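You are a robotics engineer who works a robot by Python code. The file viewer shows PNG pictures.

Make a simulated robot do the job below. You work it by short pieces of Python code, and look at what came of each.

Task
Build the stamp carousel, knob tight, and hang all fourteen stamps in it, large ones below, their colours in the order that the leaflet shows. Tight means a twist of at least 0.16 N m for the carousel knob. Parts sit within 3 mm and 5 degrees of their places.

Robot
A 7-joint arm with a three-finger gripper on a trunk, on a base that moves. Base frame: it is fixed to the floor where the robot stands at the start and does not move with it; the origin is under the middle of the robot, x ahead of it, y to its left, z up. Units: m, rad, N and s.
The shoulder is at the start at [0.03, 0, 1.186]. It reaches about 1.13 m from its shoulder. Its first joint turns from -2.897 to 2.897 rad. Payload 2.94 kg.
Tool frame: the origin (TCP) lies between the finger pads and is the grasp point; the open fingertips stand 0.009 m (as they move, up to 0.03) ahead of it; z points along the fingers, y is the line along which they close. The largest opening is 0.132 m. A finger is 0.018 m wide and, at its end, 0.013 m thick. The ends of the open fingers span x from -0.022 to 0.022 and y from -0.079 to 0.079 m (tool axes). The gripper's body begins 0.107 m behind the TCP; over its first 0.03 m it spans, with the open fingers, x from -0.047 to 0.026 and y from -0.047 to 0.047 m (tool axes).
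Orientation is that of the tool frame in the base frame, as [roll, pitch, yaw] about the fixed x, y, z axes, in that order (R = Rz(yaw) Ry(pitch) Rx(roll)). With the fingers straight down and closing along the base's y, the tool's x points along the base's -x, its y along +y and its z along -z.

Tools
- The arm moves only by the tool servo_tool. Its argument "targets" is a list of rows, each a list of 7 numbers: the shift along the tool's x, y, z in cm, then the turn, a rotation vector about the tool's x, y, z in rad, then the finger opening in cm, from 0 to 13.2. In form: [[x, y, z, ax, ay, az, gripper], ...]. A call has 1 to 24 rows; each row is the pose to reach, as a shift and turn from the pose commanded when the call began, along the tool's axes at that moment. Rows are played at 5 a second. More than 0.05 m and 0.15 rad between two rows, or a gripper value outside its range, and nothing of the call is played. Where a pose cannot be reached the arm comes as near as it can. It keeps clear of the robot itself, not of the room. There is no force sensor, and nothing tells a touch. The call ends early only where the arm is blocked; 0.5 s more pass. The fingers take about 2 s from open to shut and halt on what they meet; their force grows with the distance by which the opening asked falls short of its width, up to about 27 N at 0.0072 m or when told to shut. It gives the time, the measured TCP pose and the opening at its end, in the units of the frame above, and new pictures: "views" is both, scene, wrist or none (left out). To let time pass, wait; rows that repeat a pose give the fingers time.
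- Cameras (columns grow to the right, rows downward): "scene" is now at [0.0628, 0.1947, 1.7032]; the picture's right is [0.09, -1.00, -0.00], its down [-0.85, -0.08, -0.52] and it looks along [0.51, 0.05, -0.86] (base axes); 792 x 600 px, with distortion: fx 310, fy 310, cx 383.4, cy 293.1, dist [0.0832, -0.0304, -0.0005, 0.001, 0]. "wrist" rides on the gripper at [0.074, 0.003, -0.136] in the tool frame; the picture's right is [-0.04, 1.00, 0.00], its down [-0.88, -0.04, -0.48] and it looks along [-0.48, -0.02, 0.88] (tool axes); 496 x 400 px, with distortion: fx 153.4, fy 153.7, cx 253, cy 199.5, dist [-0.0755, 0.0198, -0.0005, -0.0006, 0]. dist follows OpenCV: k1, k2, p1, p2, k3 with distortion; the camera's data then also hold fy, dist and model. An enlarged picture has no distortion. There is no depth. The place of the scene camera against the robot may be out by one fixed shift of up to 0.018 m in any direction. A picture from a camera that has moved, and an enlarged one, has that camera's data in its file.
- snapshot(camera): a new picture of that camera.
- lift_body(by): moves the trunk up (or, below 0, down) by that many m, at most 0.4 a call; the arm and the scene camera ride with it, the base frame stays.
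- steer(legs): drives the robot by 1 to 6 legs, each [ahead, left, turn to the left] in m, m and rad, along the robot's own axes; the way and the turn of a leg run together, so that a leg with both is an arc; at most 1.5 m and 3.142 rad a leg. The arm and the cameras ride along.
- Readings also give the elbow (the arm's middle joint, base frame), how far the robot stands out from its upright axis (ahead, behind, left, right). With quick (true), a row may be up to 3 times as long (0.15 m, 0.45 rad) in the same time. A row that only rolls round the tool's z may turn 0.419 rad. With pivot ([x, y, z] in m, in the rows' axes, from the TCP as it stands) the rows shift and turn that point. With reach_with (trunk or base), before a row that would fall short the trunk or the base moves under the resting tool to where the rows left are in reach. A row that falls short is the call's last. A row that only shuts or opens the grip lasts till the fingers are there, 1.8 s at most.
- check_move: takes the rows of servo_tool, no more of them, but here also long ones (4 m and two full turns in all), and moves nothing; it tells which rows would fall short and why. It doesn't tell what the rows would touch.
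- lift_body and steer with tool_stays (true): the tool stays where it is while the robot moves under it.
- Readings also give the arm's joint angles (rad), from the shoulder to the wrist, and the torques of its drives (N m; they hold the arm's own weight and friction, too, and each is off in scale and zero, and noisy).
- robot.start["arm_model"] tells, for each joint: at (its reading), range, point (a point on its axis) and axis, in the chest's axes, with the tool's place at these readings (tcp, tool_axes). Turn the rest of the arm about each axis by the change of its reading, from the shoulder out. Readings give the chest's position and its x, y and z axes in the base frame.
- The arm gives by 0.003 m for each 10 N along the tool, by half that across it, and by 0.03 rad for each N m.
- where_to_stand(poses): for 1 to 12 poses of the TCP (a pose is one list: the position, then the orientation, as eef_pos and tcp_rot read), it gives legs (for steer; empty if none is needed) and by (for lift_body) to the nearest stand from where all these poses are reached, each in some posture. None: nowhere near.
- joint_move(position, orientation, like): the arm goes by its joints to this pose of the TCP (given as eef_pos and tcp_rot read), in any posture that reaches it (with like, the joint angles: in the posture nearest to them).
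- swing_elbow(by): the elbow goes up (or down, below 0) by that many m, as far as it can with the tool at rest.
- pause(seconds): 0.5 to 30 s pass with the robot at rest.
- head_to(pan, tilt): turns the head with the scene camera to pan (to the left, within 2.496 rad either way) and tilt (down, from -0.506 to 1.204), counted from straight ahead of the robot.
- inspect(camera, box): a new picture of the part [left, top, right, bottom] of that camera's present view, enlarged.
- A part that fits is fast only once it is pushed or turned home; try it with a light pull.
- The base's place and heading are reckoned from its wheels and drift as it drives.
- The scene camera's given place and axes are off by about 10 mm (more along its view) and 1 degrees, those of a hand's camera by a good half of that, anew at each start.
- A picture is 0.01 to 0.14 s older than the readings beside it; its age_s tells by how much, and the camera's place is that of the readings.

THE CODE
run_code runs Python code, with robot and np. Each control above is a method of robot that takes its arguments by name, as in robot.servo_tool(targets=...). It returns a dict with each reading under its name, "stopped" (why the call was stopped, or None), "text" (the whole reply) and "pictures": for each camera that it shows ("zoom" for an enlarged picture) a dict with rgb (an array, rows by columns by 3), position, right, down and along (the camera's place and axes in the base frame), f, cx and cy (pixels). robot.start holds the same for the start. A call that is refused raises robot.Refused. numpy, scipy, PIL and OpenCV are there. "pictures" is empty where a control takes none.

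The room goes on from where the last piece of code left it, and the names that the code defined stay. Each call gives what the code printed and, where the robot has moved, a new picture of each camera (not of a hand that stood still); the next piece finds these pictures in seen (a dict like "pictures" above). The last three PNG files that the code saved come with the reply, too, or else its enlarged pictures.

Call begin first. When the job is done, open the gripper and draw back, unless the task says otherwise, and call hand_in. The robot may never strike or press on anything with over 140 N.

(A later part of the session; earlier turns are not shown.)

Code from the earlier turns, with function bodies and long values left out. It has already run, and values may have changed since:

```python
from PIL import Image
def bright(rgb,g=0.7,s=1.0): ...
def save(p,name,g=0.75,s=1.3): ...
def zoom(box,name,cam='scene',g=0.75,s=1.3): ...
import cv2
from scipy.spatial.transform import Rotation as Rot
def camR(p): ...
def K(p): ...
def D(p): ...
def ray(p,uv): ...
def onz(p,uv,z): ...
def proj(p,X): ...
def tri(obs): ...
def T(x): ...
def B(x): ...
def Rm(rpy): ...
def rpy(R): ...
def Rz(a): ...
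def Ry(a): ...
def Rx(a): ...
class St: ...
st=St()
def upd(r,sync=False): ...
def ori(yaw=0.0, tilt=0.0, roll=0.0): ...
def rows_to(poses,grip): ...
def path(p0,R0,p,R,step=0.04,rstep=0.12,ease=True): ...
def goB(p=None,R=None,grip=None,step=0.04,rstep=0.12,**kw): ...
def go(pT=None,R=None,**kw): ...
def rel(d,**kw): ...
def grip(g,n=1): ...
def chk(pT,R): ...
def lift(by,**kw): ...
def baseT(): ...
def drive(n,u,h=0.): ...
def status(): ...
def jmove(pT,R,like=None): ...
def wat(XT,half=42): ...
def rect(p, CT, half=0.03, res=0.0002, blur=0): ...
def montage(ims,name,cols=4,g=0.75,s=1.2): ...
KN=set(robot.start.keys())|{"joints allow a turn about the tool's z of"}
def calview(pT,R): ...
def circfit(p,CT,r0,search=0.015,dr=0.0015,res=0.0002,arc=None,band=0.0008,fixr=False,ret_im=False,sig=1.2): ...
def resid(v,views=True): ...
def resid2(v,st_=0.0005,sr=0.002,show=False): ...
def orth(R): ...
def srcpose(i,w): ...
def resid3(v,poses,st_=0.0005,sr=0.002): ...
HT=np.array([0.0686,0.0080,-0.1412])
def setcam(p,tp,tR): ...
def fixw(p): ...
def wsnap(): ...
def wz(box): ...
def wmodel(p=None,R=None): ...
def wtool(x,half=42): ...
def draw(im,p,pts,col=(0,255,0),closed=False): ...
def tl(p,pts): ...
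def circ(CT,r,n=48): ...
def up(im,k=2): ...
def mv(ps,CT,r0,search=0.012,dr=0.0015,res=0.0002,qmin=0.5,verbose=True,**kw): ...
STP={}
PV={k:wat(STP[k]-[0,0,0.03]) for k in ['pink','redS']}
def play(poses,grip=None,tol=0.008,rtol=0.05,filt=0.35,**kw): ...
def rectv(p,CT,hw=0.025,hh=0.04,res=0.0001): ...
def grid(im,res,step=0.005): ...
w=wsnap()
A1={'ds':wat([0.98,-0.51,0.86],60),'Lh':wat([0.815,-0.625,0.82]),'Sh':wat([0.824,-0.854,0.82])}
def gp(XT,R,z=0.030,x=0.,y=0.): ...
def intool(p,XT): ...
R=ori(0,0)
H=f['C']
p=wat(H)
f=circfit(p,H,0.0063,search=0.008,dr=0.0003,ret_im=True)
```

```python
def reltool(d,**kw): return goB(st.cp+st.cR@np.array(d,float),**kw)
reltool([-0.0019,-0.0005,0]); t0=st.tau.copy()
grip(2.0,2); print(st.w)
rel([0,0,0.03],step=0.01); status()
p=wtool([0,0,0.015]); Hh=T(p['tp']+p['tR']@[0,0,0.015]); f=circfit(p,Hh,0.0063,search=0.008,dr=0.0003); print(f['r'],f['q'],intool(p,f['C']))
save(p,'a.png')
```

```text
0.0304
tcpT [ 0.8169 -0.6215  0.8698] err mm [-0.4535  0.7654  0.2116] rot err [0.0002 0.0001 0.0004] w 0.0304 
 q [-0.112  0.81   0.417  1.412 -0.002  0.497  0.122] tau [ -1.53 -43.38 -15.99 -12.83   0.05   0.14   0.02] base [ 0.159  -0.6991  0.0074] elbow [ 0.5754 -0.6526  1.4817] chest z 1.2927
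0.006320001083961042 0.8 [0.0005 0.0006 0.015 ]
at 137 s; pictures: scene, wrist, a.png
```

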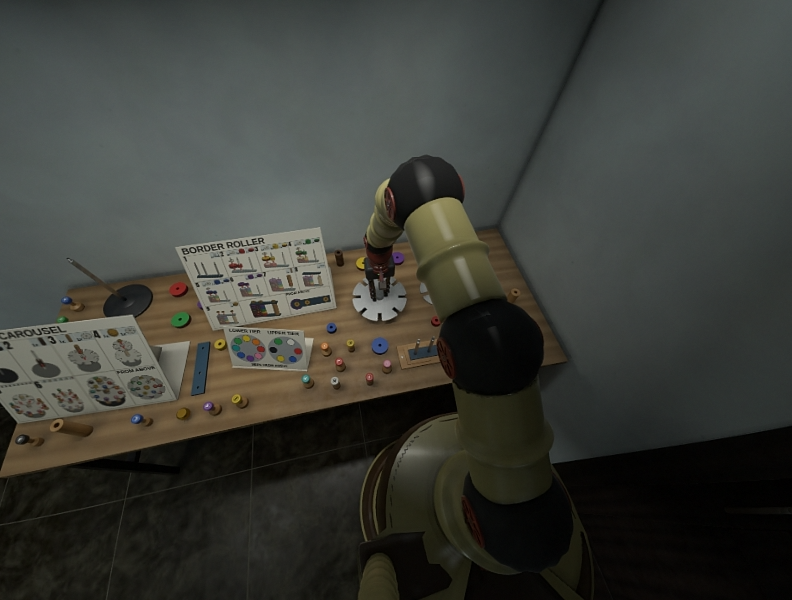

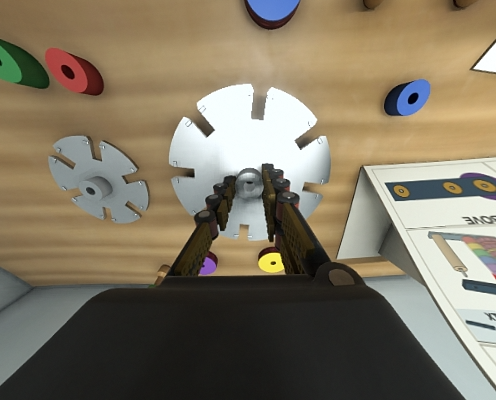

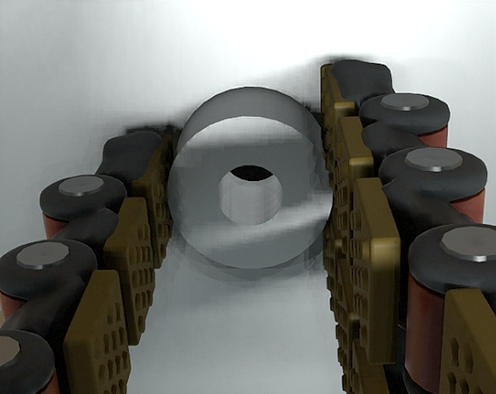

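```python
R=ori(0,0)
go([0.82,-0.63,0.93],R); go([0.895,-1.04,0.93],R,step=0.03); go([0.895,-1.04,0.848],R,step=0.02); 
go([0.895,-1.04,0.8395],R,step=0.004,filt=0); status()
grip(5.0); rel([0,0,0.05],step=0.02); go([0.88,-0.95,1.0],R); 
p=wat([0.895,-1.04,0.824]); f=circfit(p,[0.895,-1.04,0.8243],0.0063,search=0.008,dr=0.0003); print(f['C'],f['r'],f['q']); DL=f['C']
go([0.93,-0.70,1.0],ori(0.8,0.0),grip=13.2)
A2={'ds':wat([0.98,-0.51,0.86],50)}; save(A2['ds'],'a.png')
```

```text
tcpT [ 0.8959 -1.0415  0.8391] err mm [ 0.8699 -1.451  -0.4   ] rot err [-0.0009  0.0007 -0.001 ] w 0.0304 
 q [ 0.461  1.229  0.211  0.855  0.     0.841 -0.452] tau [ -1.73 -53.78 -18.65 -17.98   0.04   0.01  -0.05] base [ 0.159  -0.6991  0.0074] elbow [ 0.5875 -0.8894  1.3577] chest z 1.2927
[ 0.8948 -1.0401  0.8243] 0.00627842433103827 1.0
at 152 s; pictures: scene, wrist, a.png
```

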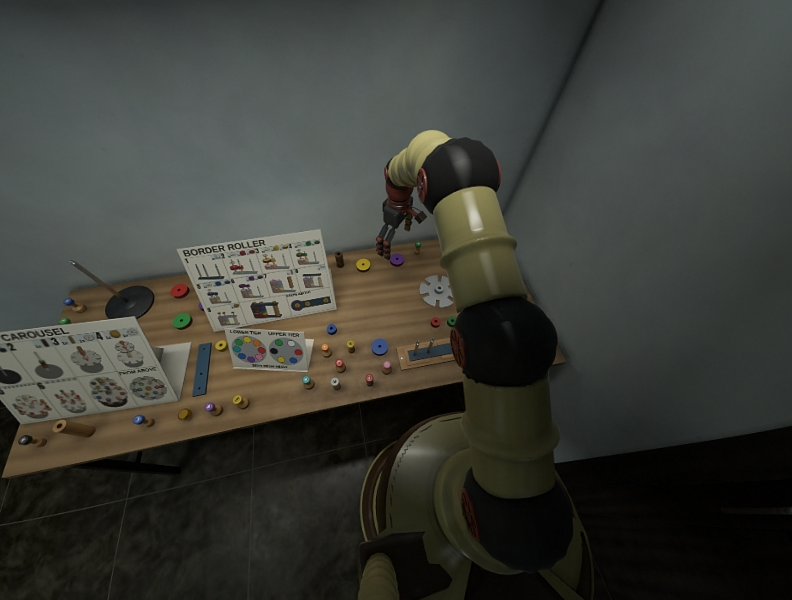

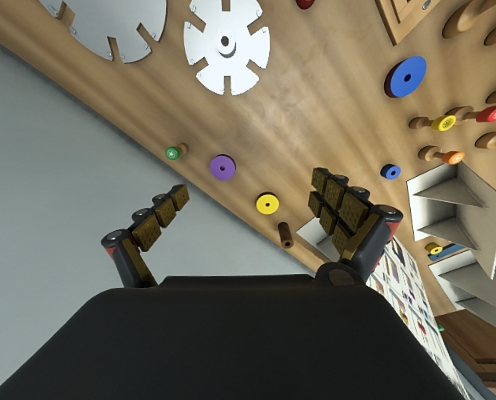

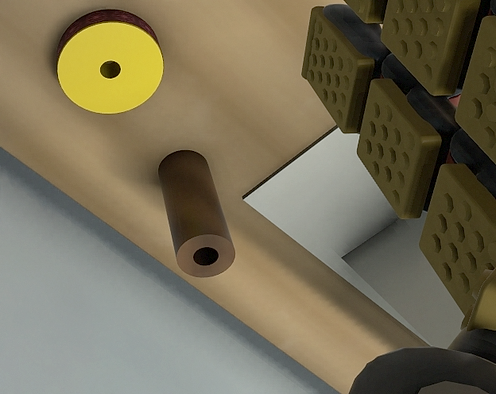

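```python
print(T(onz(A2['ds'],(205,256),0.865)),T(onz(A2['ds'],(184,170),0.80)))
V=[A2['ds']]; G=[wat([1.02,-0.82,0.86])]; LF=[wsnap()]
go([0.93,-0.62,0.99],ori(0.0,0.0)); V.append(wat([0.985,-0.51,0.86]));G.append(wat([1.02,-0.82,0.86]));LF.append(wsnap())
go([0.80,-0.62,1.02],ori(0.0,0.0)); V.append(wat([0.985,-0.51,0.86]));G.append(wat([1.02,-0.82,0.86]));LF.append(wsnap())
C0=T(onz(A2['ds'],(205,256),0.865))
DS,fs=mv(V,C0,0.0063,dr=0.0005,search=0.01); ims=[f['im'] for f in fs]
c,fs=mv(V,DS,0.014,dr=0.002,search=0.003); ims+=[f['im'] for f in fs]
STP['greenS'],fs=mv(G,[1.02,-0.82,0.8597],0.0072,dr=0.0002,search=0.015,res=0.00015,band=0.0004,qmin=0.8); ims+=[f['im'] for f in fs]
montage(ims,'a.png',9)
S=robot.snapshot(camera='scene')['pictures']['scene']
montage([up(l['rgb']) for l in LF[1:]],'b.png',2,1,1)
```

```text
[ 1.0174 -0.4942  0.865 ] [ 1.0144 -0.4979  0.8   ]
C [ 1.0155 -0.4974  0.869 ] r 6.31 res [0.25 0.25] q [1.0, 0.34, 1.0] rs [np.float64(6.29), np.float64(5.95), np.float64(6.32)]
C [ 1.0155 -0.4973  0.8689] r 15.00 res [0.24 0.24] q [0.93, 0.41, 0.93] rs [np.float64(15.0), np.float64(13.2), np.float64(15.0)]
C [ 1.023 -0.815  0.859] r 7.34 res [0.16 0.16] q [1.0, 0.28, 0.99] rs [np.float64(7.28), np.float64(7.43), np.float64(7.4)]
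at 156 s; pictures: scene, wrist, b.png
```

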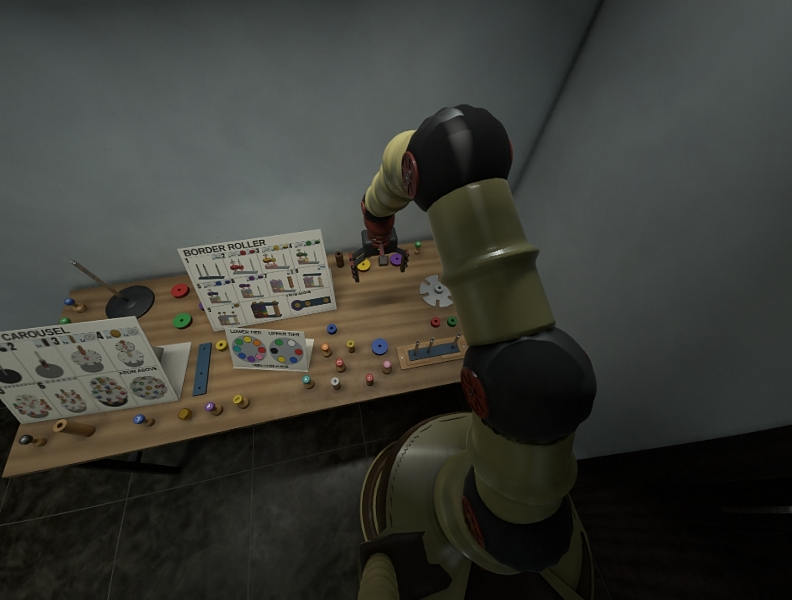

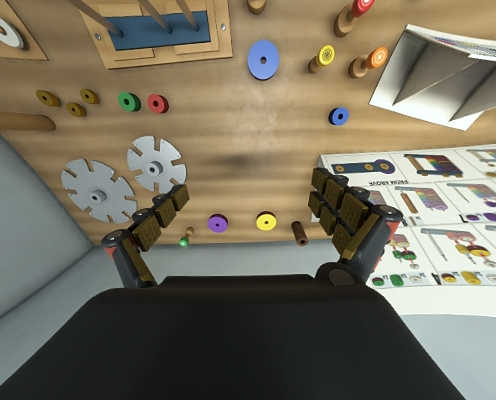

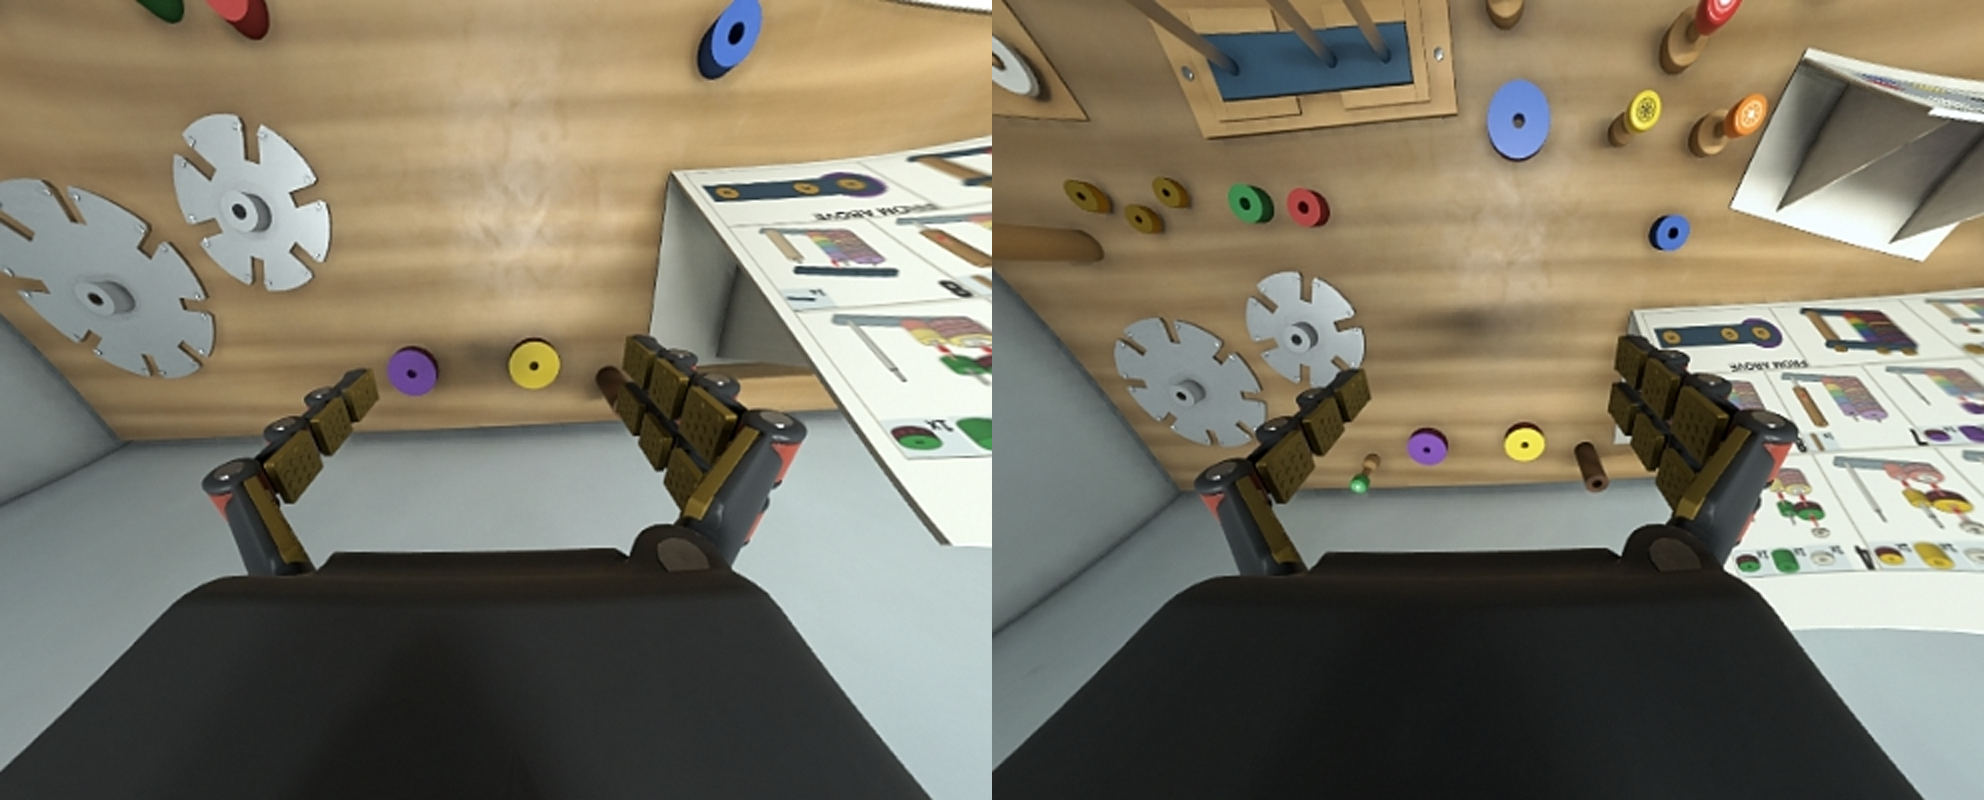

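```python
print('leaf2 top right',T(onz(LF[1],(942/2,545/2),1.085)),'bottom',T(onz(LF[1],(668/2,172/2),0.80)))
go([0.70,-0.68,1.22],ori(0,0))
lift(0.12)
drive(0.155,0.22,0); status()
r=upd(robot.head_to(pan=-0.15,tilt=1.0))
go([0.93,0.24,1.25],ori(0,0)); status()
w=wsnap()
Image.fromarray(bright(rect(w,[0.85,0.15,0.80],0.35,0.001))).save('a.png')
```

```text
leaf2 top right [ 0.9319 -0.5045  1.085 ] bottom [ 0.8101 -0.4632  0.8   ]
tcpT [0.6956 0.2193 1.3398] err mm [0. 0. 0.] rot err [0. 0. 0.] w 0.1315 
 q [-0.031  0.089  0.339  1.796 -0.002  0.915  0.038] tau [ -1.17 -25.87 -13.45 -16.88   0.09  -0.03  -0.04] base [0.1568 0.1943 0.0144] elbow [0.3383 0.1995 1.8284] chest z 1.4198
tcpT [0.9304 0.2408 1.2488] err mm [ 0.2596  0.5373 -0.78  ] rot err [0.0012 0.0045 0.0008] w 0.1315 
 q [-0.044  0.726  0.218  1.126  0.005  1.07   0.054] tau [ -1.47 -44.26 -17.2  -18.31   0.12   0.09  -0.01] base [0.1568 0.1942 0.0164] elbow [0.5415 0.2162 1.6853] chest z 1.4198
at 169 s; pictures: scene, wrist, a.png
```

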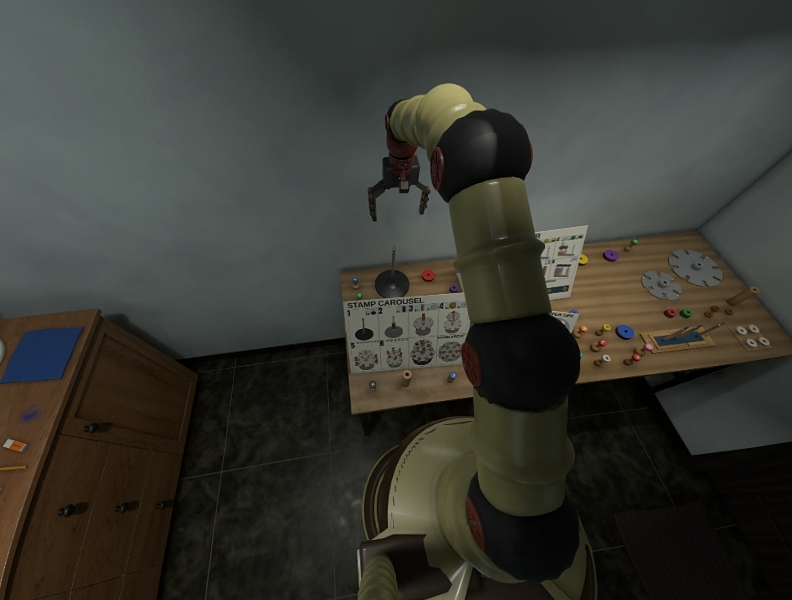

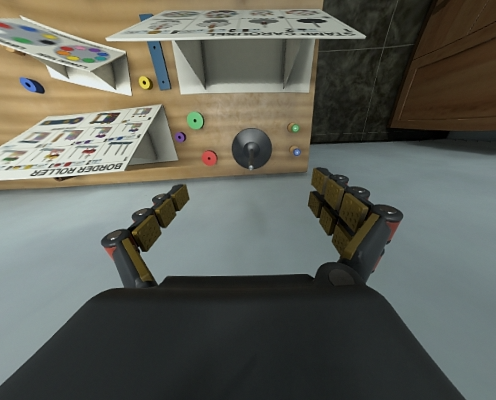

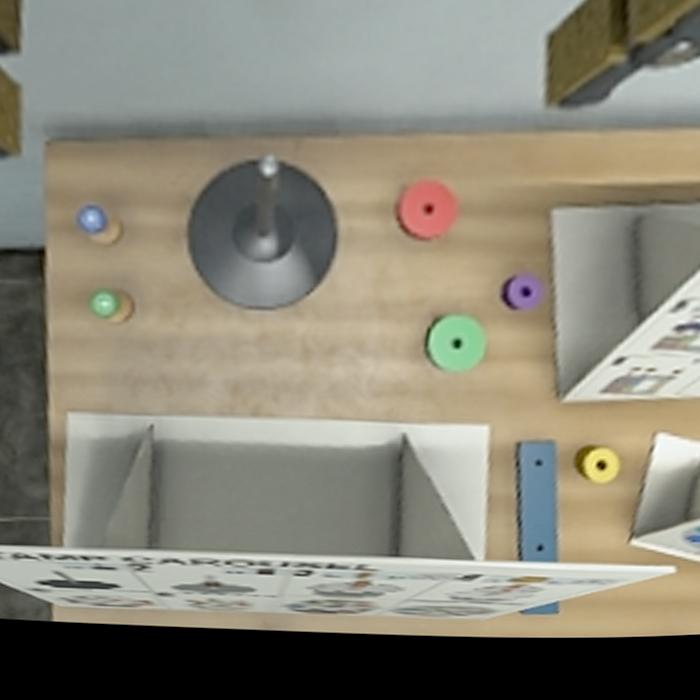

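```python
PT=np.array([0.965,0.237,1.03])
V=[];VB=[];GS=[]
for pT,R in [([0.93,0.24,1.20],ori(0,0)),([0.94,0.32,1.16],ori(-0.4,0)),([0.93,0.15,1.17],ori(0.4,0))]:
    go(pT,R); V.append(wat(PT)); VB.append(wat([0.965,0.237,0.81])); GS.append(wat([0.93,0.39,0.86]))
montage([v['rgb'][::-1,::-1] for v in V+VB],'a.png',3)
```

```text
at 174 s; pictures: scene, wrist, a.png
```

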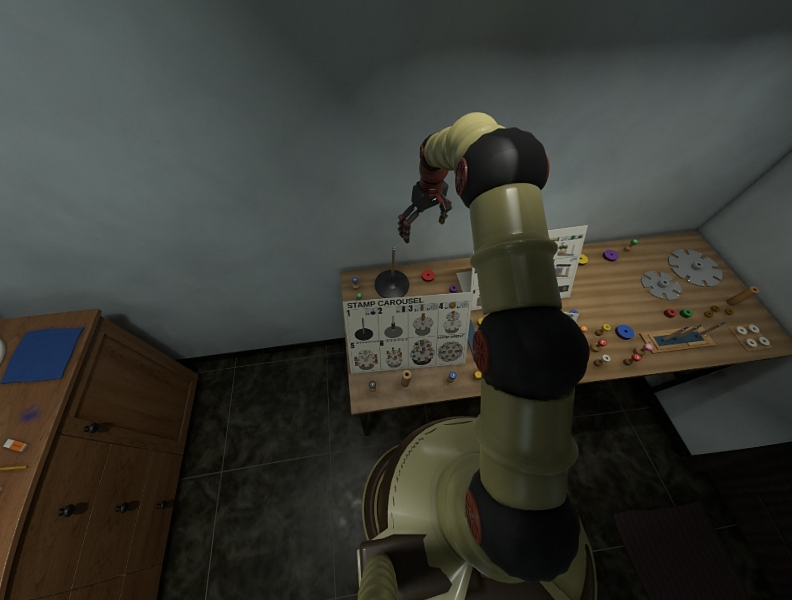

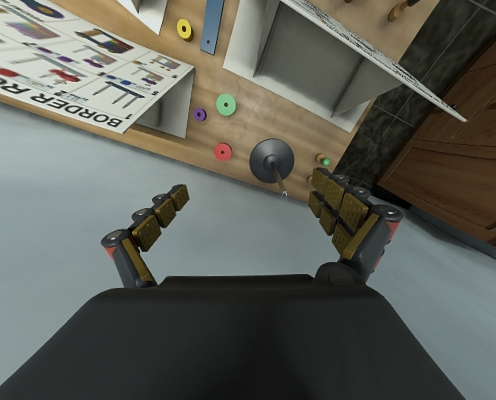

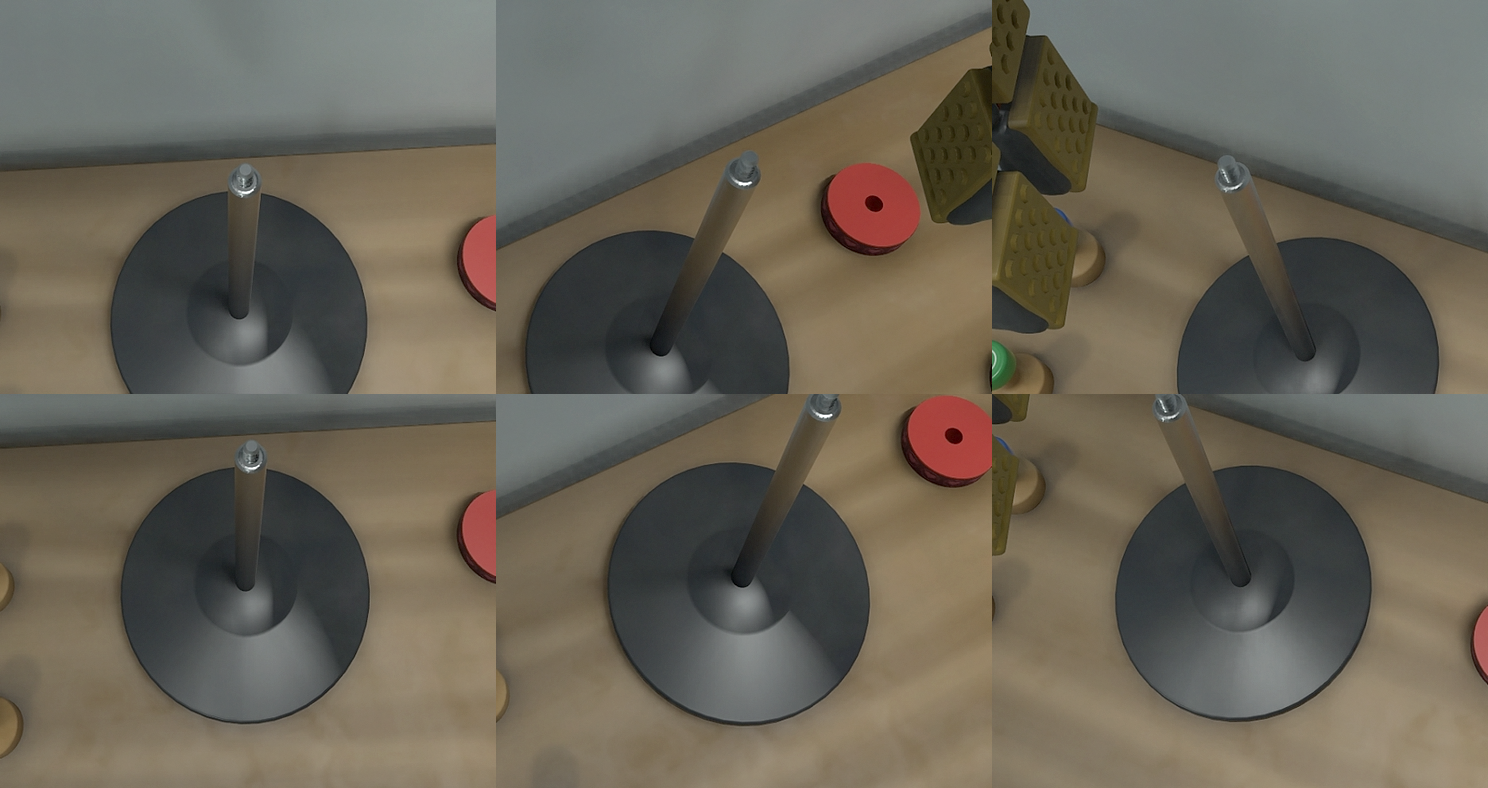

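```python
def fl(x,y): return (495-x,393-y)
X,e=tri([(V[0],fl(245,171)),(V[1],fl(749-496,159)),(V[2],fl(1227-992,163))]); print(T(X),e); TIP=T(X)
c,fs=mv(V,TIP,0.003,dr=0.0004,search=0.002,res=0.0001,band=0.0004,qmin=0.3); ims=[f['im'] for f in fs]
BC,fs=mv(VB,[TIP[0],TIP[1],0.806],0.072,dr=0.003,search=0.008,res=0.0004)
c,fs=mv(VB,[TIP[0],TIP[1],0.82],0.028,dr=0.003,search=0.004,res=0.0003,qmin=0.3); ims+=[f['im'] for f in fs]
ims+=[grid(rectv(V[1],TIP-[0,0,0.015],0.015,0.03),0.0001)]
montage(ims,'a.png',7)
for k,g in [('blueL',[0.97,0.393,0.8597]),('greenL',[0.893,0.382,0.8597])]:
    for p in GS:
        f=circfit(p,g,0.0072,dr=0.0002,search=0.015,res=0.00015,band=0.0004); print(k,f['C'],f['r'],f['q'])
```

```text
[0.9661 0.2377 1.0509] [0.0005531284358174442, 0.00036787629214982625, 0.0002598555153893161]
C [0.9661 0.2376 1.0516] r 2.80 res [0.13 0.27 0.23] q [0.47, 0.74, 0.79] rs [np.float64(2.46), np.float64(2.96), np.float64(2.97)]
C [0.9663 0.2376 0.8046] r 75.22 res [0.5  0.56 0.15] q [0.98, 0.96, 0.97] rs [np.float64(75.16), np.float64(75.31), np.float64(75.2)]
C [0.9665 0.2375 0.8145] r 30.00 res [0.31 0.23 0.09] q [0.72, 0.65, 0.78] rs [np.float64(30.27), np.float64(29.87), np.float64(29.84)]
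blueL [0.9709 0.3934 0.8597] 0.007351685204368519 1.0
blueL [0.972  0.3929 0.8597] 0.007296586864870247 1.0
blueL [0.9759 0.3971 0.8597] 0.007312584449488423 0.35833333333333334
greenL [0.894  0.3822 0.8597] 0.007293225848265228 1.0
greenL [0.8952 0.3817 0.8597] 0.007252213358758966 1.0
greenL [0.8946 0.3815 0.8597] 0.007304528988209403 1.0
at 174 s; pictures: none, as the robot has not moved
```

```python
POST=np.array([0.9662,0.2376]); STP['blueL']=np.array([0.9715,0.3932,0.8597]); STP['greenL']=np.array([0.8946,0.3818,0.8597])
R=ori(0,0)
go([POST[0],POST[1],1.13],R,grip=4.5); go([POST[0],POST[1],1.04],R,step=0.02)
p=wtool([0,0,0]); f=circfit(p,[*POST,1.051],0.003,dr=0.0002,search=0.004,res=0.0001,band=0.0004,ret_im=True); print(f['C'],f['r'],f['q'],intool(p,f['C']))
im=bright(p['rgb']).copy(); draw(im,p,circ([*POST,1.051],0.003)); draw(im,p,circ([*POST,1.039],0.006)); 
montage([up(im),f['im'],grid(rectv(V[1],TIP-[0,0,0.015],0.015,0.03),0.0001)][::2],'a.png',2,1,1)
```

```text
[0.9623 0.2386 1.051 ] 0.0028975119983808482 0.675 [ 0.0072  0.0005 -0.012 ]
at 178 s; pictures: scene, wrist, a.png
```

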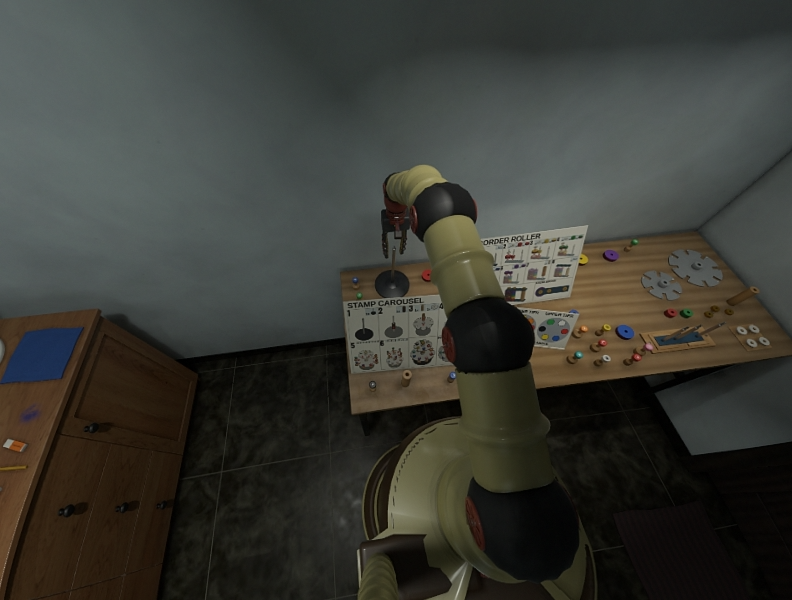

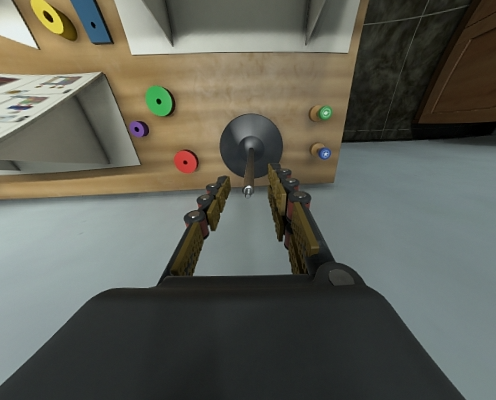

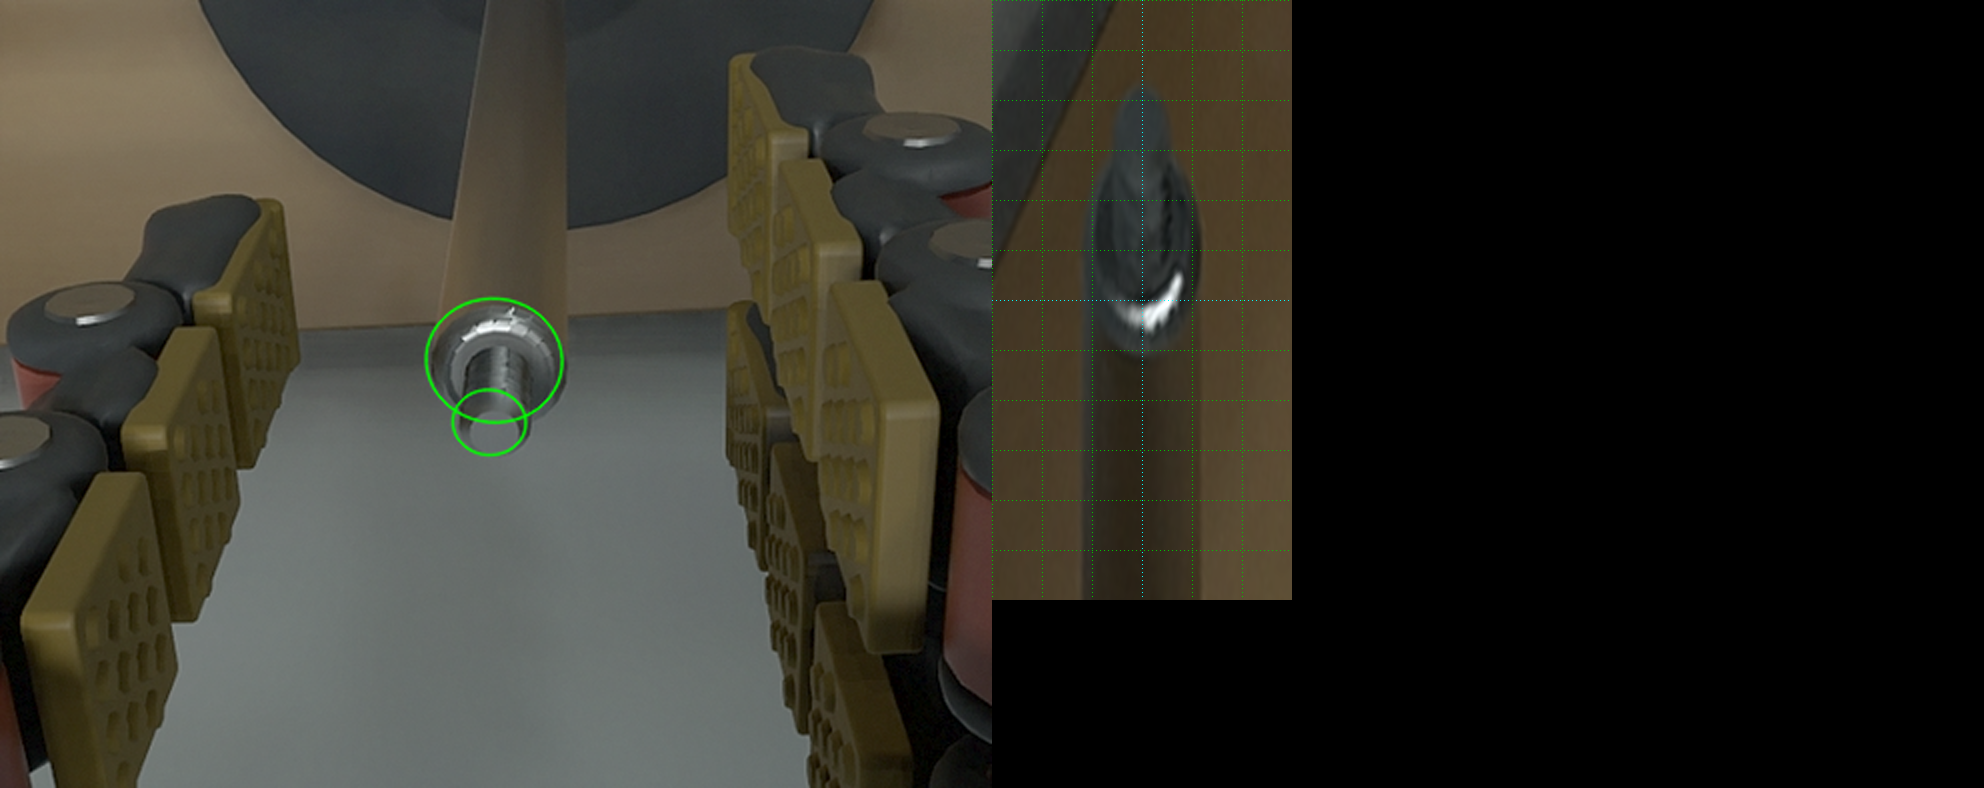

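```python
status(); print(st.err, T(p['mp']), T(p['tp']), intool(p,[*POST,1.051]), intool(p,[*POST,0.81]), Rot.from_matrix(p['mR']@R.T).as_rotvec())
go([POST[0],POST[1],1.005],R,step=0.02); status()
p=wtool([0,0,0]); p2=wat([*POST,0.805],50); f=circfit(p2,[*POST,0.8046],0.0752,dr=0.0005,search=0.006,res=0.0004); print(f['C'],f['r'],f['q'],intool(p2,f['C']))
p=wat([*POST,1.045]);print(intool(p,[*POST,1.051]))
im=bright(p['rgb']).copy(); draw(im,p,circ([*POST,1.051],0.003)); draw(im,p,circ([*POST,1.039],0.006)); montage([up(im)],'a.png',1,1,1)
```

```text
tcpT [0.9707 0.2381 1.0387] err mm [ 1.3616  0.156  -0.39  ] rot err [-0.0002  0.004   0.0015] w 0.0442 
 q [-0.04   1.082  0.257  0.895  0.002  0.902  0.049] tau [ -1.61 -49.82 -17.49 -16.92   0.1   -0.01   0.02] base [0.1569 0.1941 0.0164] elbow [0.6111 0.2172 1.5335] chest z 1.4195
[ 0.0041  0.0021 -0.0013] [0.9695 0.2381 1.039 ] [0.9695 0.2381 1.039 ] [ 0.0033 -0.0005 -0.012 ] [ 0.0024 -0.0007  0.229 ] [-0.0007  0.0045  0.0025]
tcpT [0.9651 0.2367 1.0051] err mm [-0.7261 -0.5682  0.065 ] rot err [-0.0001 -0.0033  0.0023] w 0.0442 
 q [-0.04   1.119  0.274  0.887 -0.002  0.853  0.051] tau [ -1.83 -47.54 -17.22 -16.88   0.09  -0.02   0.06] base [0.1569 0.1941 0.0164] elbow [0.6138 0.2184 1.5156] chest z 1.4196
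[0.9662 0.2382 0.8046] 0.07525190963536411 0.8916666666666667 [-0.0007  0.0012  0.2004]
[-0.0014  0.0003 -0.046 ]
at 179 s; pictures: scene, wrist, a.png
```

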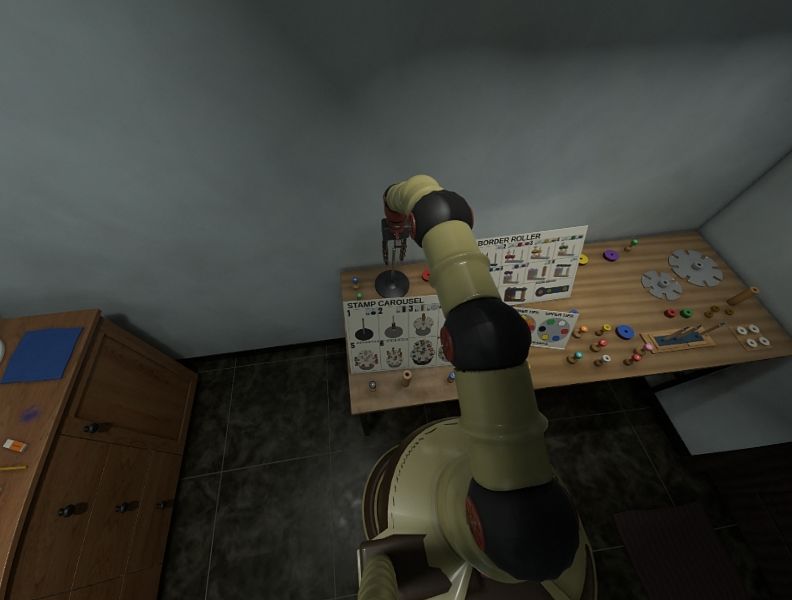

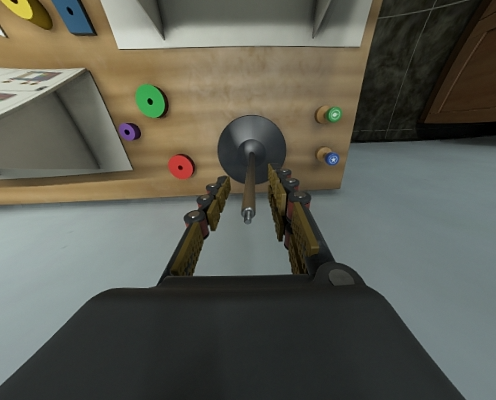

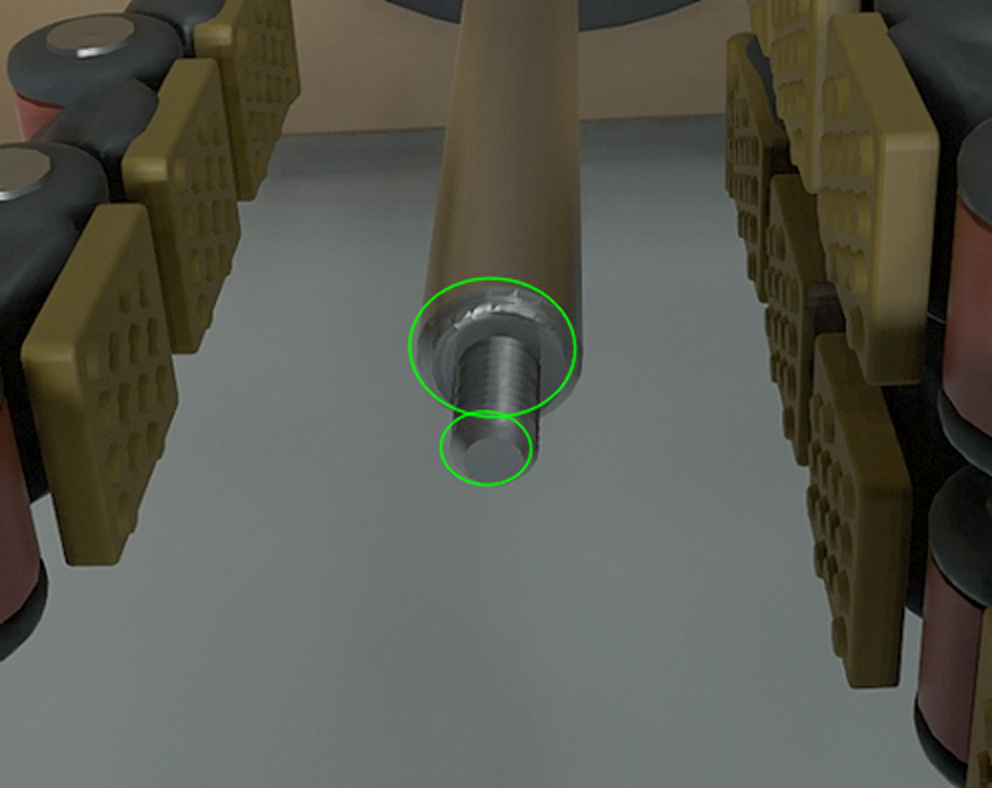

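```python
reltool([-0.0012,0.0008,0]); grip(0.0,2); print(st.w,st.tau)
def baseinhand():
    p2=wat([*T(st.p)[:2],T(st.p)[2]-0.2],50); C=T(p2['tp']+p2['tR']@[0,0,0.2004]); f=circfit(p2,C,0.0752,dr=0.002,search=0.012,res=0.0004); x=intool(p2,f['C']); 
    cam=HT; x=cam+(x-cam)*0.07525/f['r']; print('base in tool',x,round(f['q'],2)); return x
baseinhand()
rel([0,0,0.012],step=0.004,filt=0); status(); baseinhand()
upd(robot.pause(seconds=2)); baseinhand()
```

```text
0.0098 [ -3.94 -49.58 -18.21 -18.07   0.48  -0.16   0.01]
base in tool [-0.0004  0.0016  0.1999] 0.82
tcpT [0.9655 0.2378 1.0154] err mm [-1.5308  0.3536 -1.7633] rot err [-0.0045  0.0009 -0.0003] w 0.0098 
 q [-0.042  1.089  0.278  0.906 -0.005  0.86   0.054] tau [ -1.61 -64.13 -23.72 -25.31   0.03   0.01   0.04] base [0.1569 0.1941 0.0164] elbow [0.6117 0.2211 1.5313] chest z 1.4188
base in tool [-0.0024  0.0004  0.2016] 0.82
base in tool [-0.0008  0.0004  0.2036] 0.86
at 185 s; pictures: scene, wrist, 265_zoom.png, 267_zoom.png, 269_zoom.png
```

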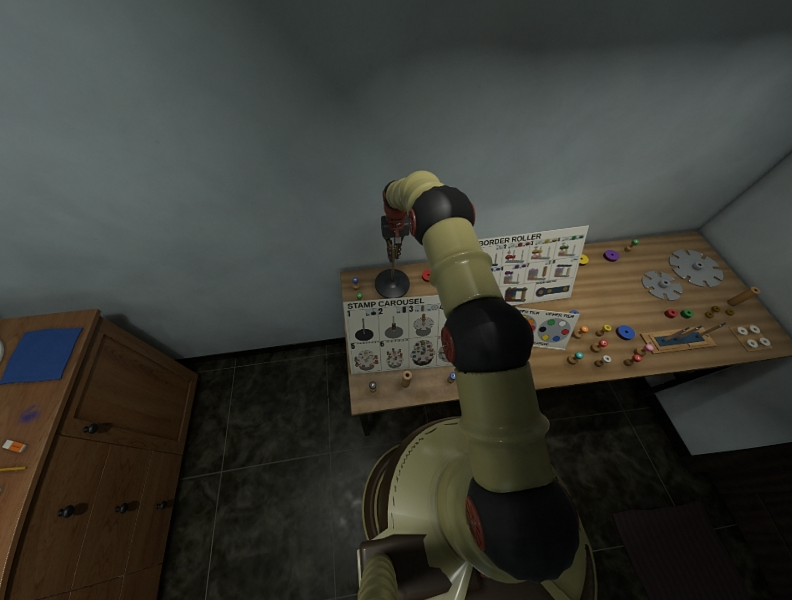

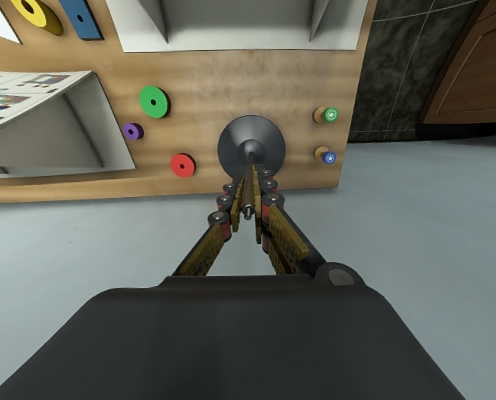

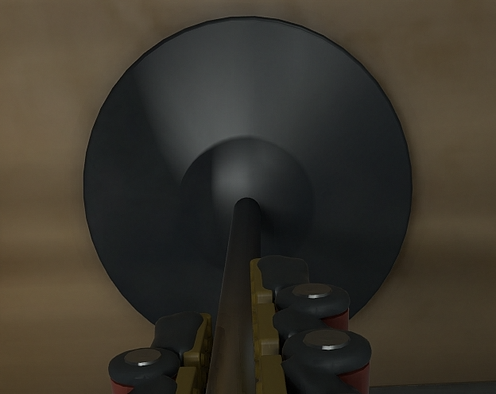

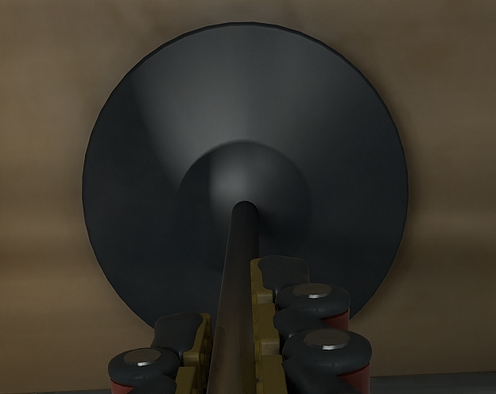

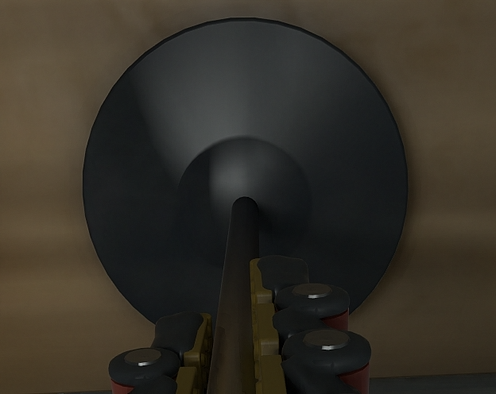

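```python
ims=[]
for i in range(4):
    p=wz([207,175,291,243]); ims.append(p['rgb']); baseinhand(); print(st.r['clock'],st.tau[:4],T(st.p),st.w)
    if i<3: upd(robot.pause(seconds=1.5))
montage(ims,'a.png',4)
```

```text
base in tool [-0.0008  0.0004  0.2037] 0.82
184.8 [ -1.25 -64.87 -23.99 -25.34] [0.965  0.2379 1.0166] 0.0098
base in tool [-0.0007  0.0003  0.2045] 0.82
186.3 [ -1.43 -64.88 -24.09 -25.12] [0.9651 0.2379 1.0166] 0.0098
base in tool [-0.0007  0.0004  0.2054] 0.84
187.8 [ -1.6  -65.27 -24.24 -25.28] [0.9651 0.2379 1.0166] 0.0098
base in tool [-0.0007  0.0005  0.2064] 0.82
189.3 [ -1.45 -65.13 -24.05 -25.36] [0.9651 0.2379 1.0165] 0.0098
at 189 s; pictures: scene, wrist, a.png
```

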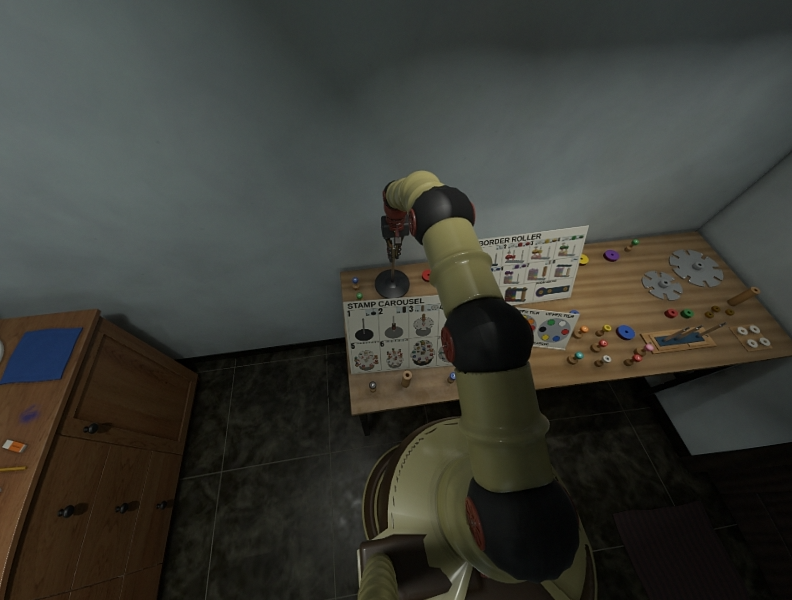

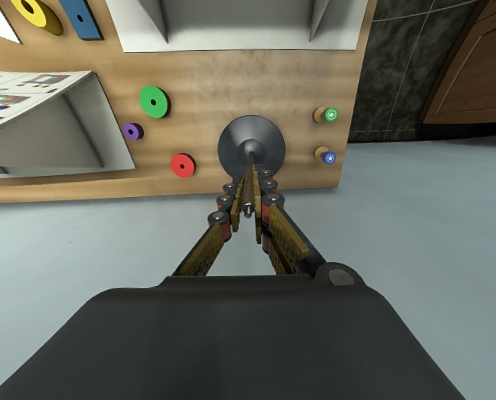

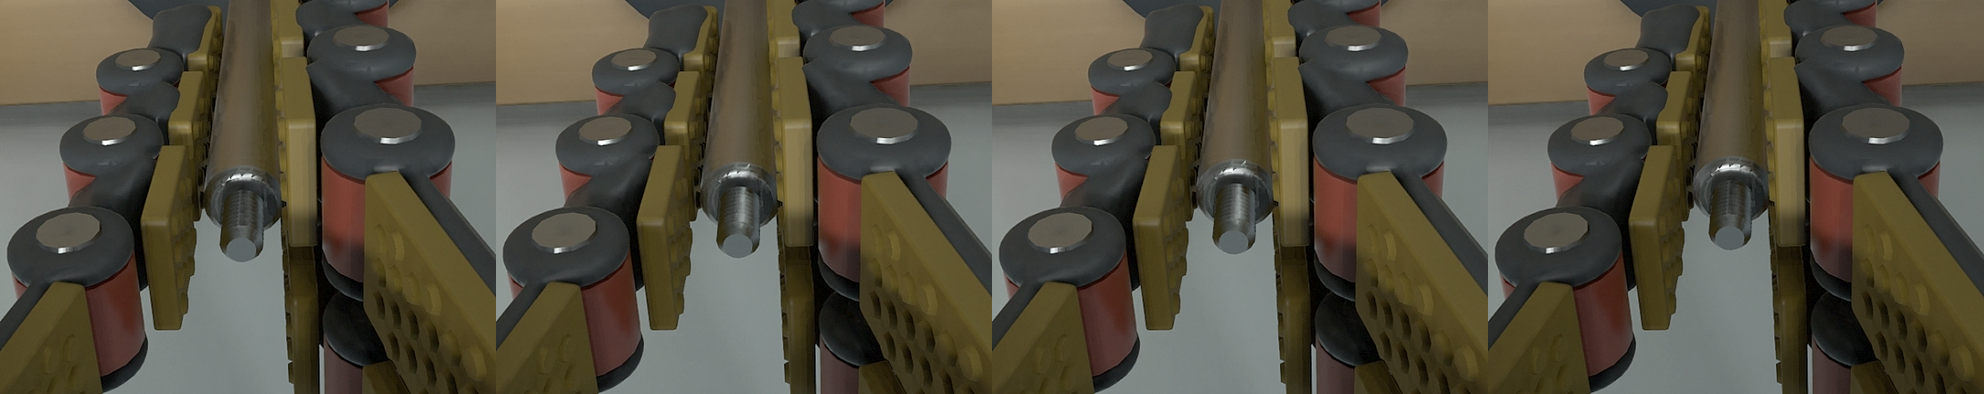

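```python
x=baseinhand(); zt=0.8046+x[2]; print(zt)
go([POST[0],POST[1],zt-0.0003],R,step=0.002,filt=0); print(st.tau)
grip(3.5); upd(st.r,True)
p2=wat([*POST,0.805],50); f=circfit(p2,[*POST,0.8046],0.0752,dr=0.0005,search=0.008,res=0.0004); print(f['C'],f['r'],f['q']); POST=f['C'][:2]
go([POST[0],POST[1],0.985],R,step=0.01); go([POST[0],POST[1],0.963],R,step=0.01); status()
def baseinhand(zg=None):
    zg=st.bz if zg is None else zg
    p2=wat(T(st.p+st.R@[0,0,zg]),56); C=T(p2['tp']+p2['tR']@[0,0,zg]); f=circfit(p2,C,0.0752,dr=0.003,search=0.015,res=0.0004); x=intool(p2,f['C']); 
    x=HT+(x-HT)*0.07525/f['r']; print('t',st.r['clock'],'base in tool',x,round(f['q'],2),st.w); 
    if f['q']>0.5: st.bz=x[2]
    st.lastz=p2
    return x
x=baseinhand(0.1584); save(st.lastz,'a.png')
```

```text
base in tool [-0.0007  0.0005  0.2063] 0.82
1.010927456485651
[ -1.45 -62.81 -22.81 -23.24   0.24  -0.07   0.02]
[0.9659 0.2391 0.8046] 0.07521423261277145 0.85
tcpT [0.9657 0.239  0.962 ] err mm [-0.112 -0.014 -0.65 ] rot err [0.001  0.0028 0.0023] w 0.0347 
 q [-0.04   1.203  0.269  0.829  0.005  0.836  0.047] tau [ -1.71 -49.24 -17.15 -16.76   0.08  -0.05   0.05] base [0.1569 0.1941 0.0164] elbow [0.6248 0.2185 1.4817] chest z 1.4189
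t 194.4 base in tool [-0.0018 -0.0006  0.1575] 0.82 0.0347
at 194 s; pictures: scene, wrist, a.png
```

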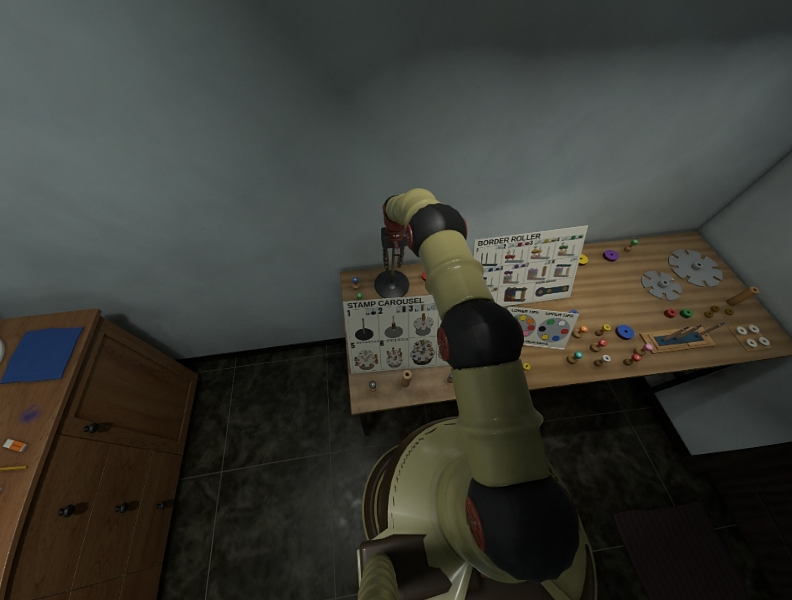

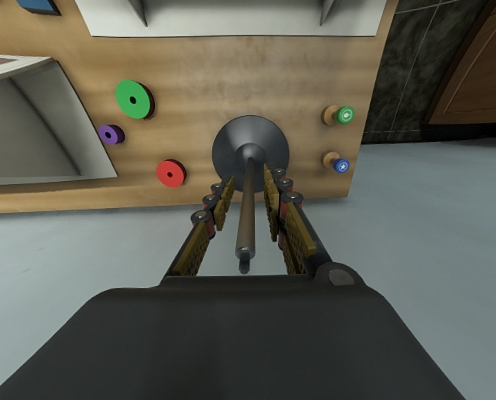

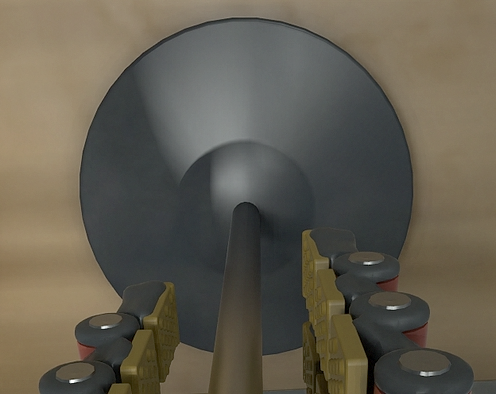

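```python
def smooth(pT,R=None,dur=2.0,**kw):
    p=B(pT); R=st.cR if R is None else R; n=max(2,int(round(dur*5))); rv=Rot.from_matrix(st.cR.T@R).as_rotvec()
    ts=np.arange(1,n+1)/n; s=0.5-0.5*np.cos(np.pi*ts)
    return play([(st.cp+(p-st.cp)*a,st.cR@Rot.from_rotvec(rv*a).as_matrix()) for a in s],**kw)
reltool([-0.0014,-0.0006,0]); grip(0.0,1); baseinhand()
smooth([POST[0],POST[1],0.990],R,1.0,filt=0); baseinhand()
smooth([0.90,0.255,0.992],R,1.0,filt=0); baseinhand()
r=upd(robot.steer(legs=[[0,-0.08,0]]),True); print(r['stopped']); x=baseinhand(); print(T(st.p))
c=T(st.p)
smooth([0.90,0.20,0.8046+x[2]+0.004],R,1.0,filt=0); x=baseinhand()
go([0.90,0.20,0.8046+x[2]-0.002],R,step=0.002,filt=0); baseinhand(); print(st.tau)
grip(3.5); upd(st.r,True); baseinhand(); status()
```

```text
t 196.2 base in tool [0.0004 0.0004 0.1582] 0.82 0.01
t 197.8 base in tool [ 0.0001 -0.0006  0.1617] 0.82 0.01
t 199.2 base in tool [0.003  0.0016 0.1636] 0.83 0.01
None
t 200.9 base in tool [-0.0002 -0.0026  0.1716] 0.84 0.01
[0.9014 0.1743 0.9918]
t 202.8 base in tool [-0.0003  0.0006  0.1744] 0.82 0.01
t 203.8 base in tool [-0.0002  0.0005  0.1745] 0.87 0.01
[ -3.58 -52.86 -19.52 -18.84   0.28  -0.1    0.02]
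t 205.0 base in tool [-0.0008  0.0007  0.1719] 0.81 0.035
tcpT [0.8999 0.2001 0.9766] err mm [0. 0. 0.] rot err [0. 0. 0.] w 0.035 
 q [-0.101  0.986  0.4    1.068  0.002  0.681  0.11 ] tau [ -1.66 -45.22 -16.46 -15.04   0.04   0.1    0.06] base [0.1564 0.1152 0.0124] elbow [0.6006 0.1643 1.5435] chest z 1.4195
at 205 s; pictures: scene, wrist, 301_zoom.png, 303_zoom.png, 305_zoom.png
```

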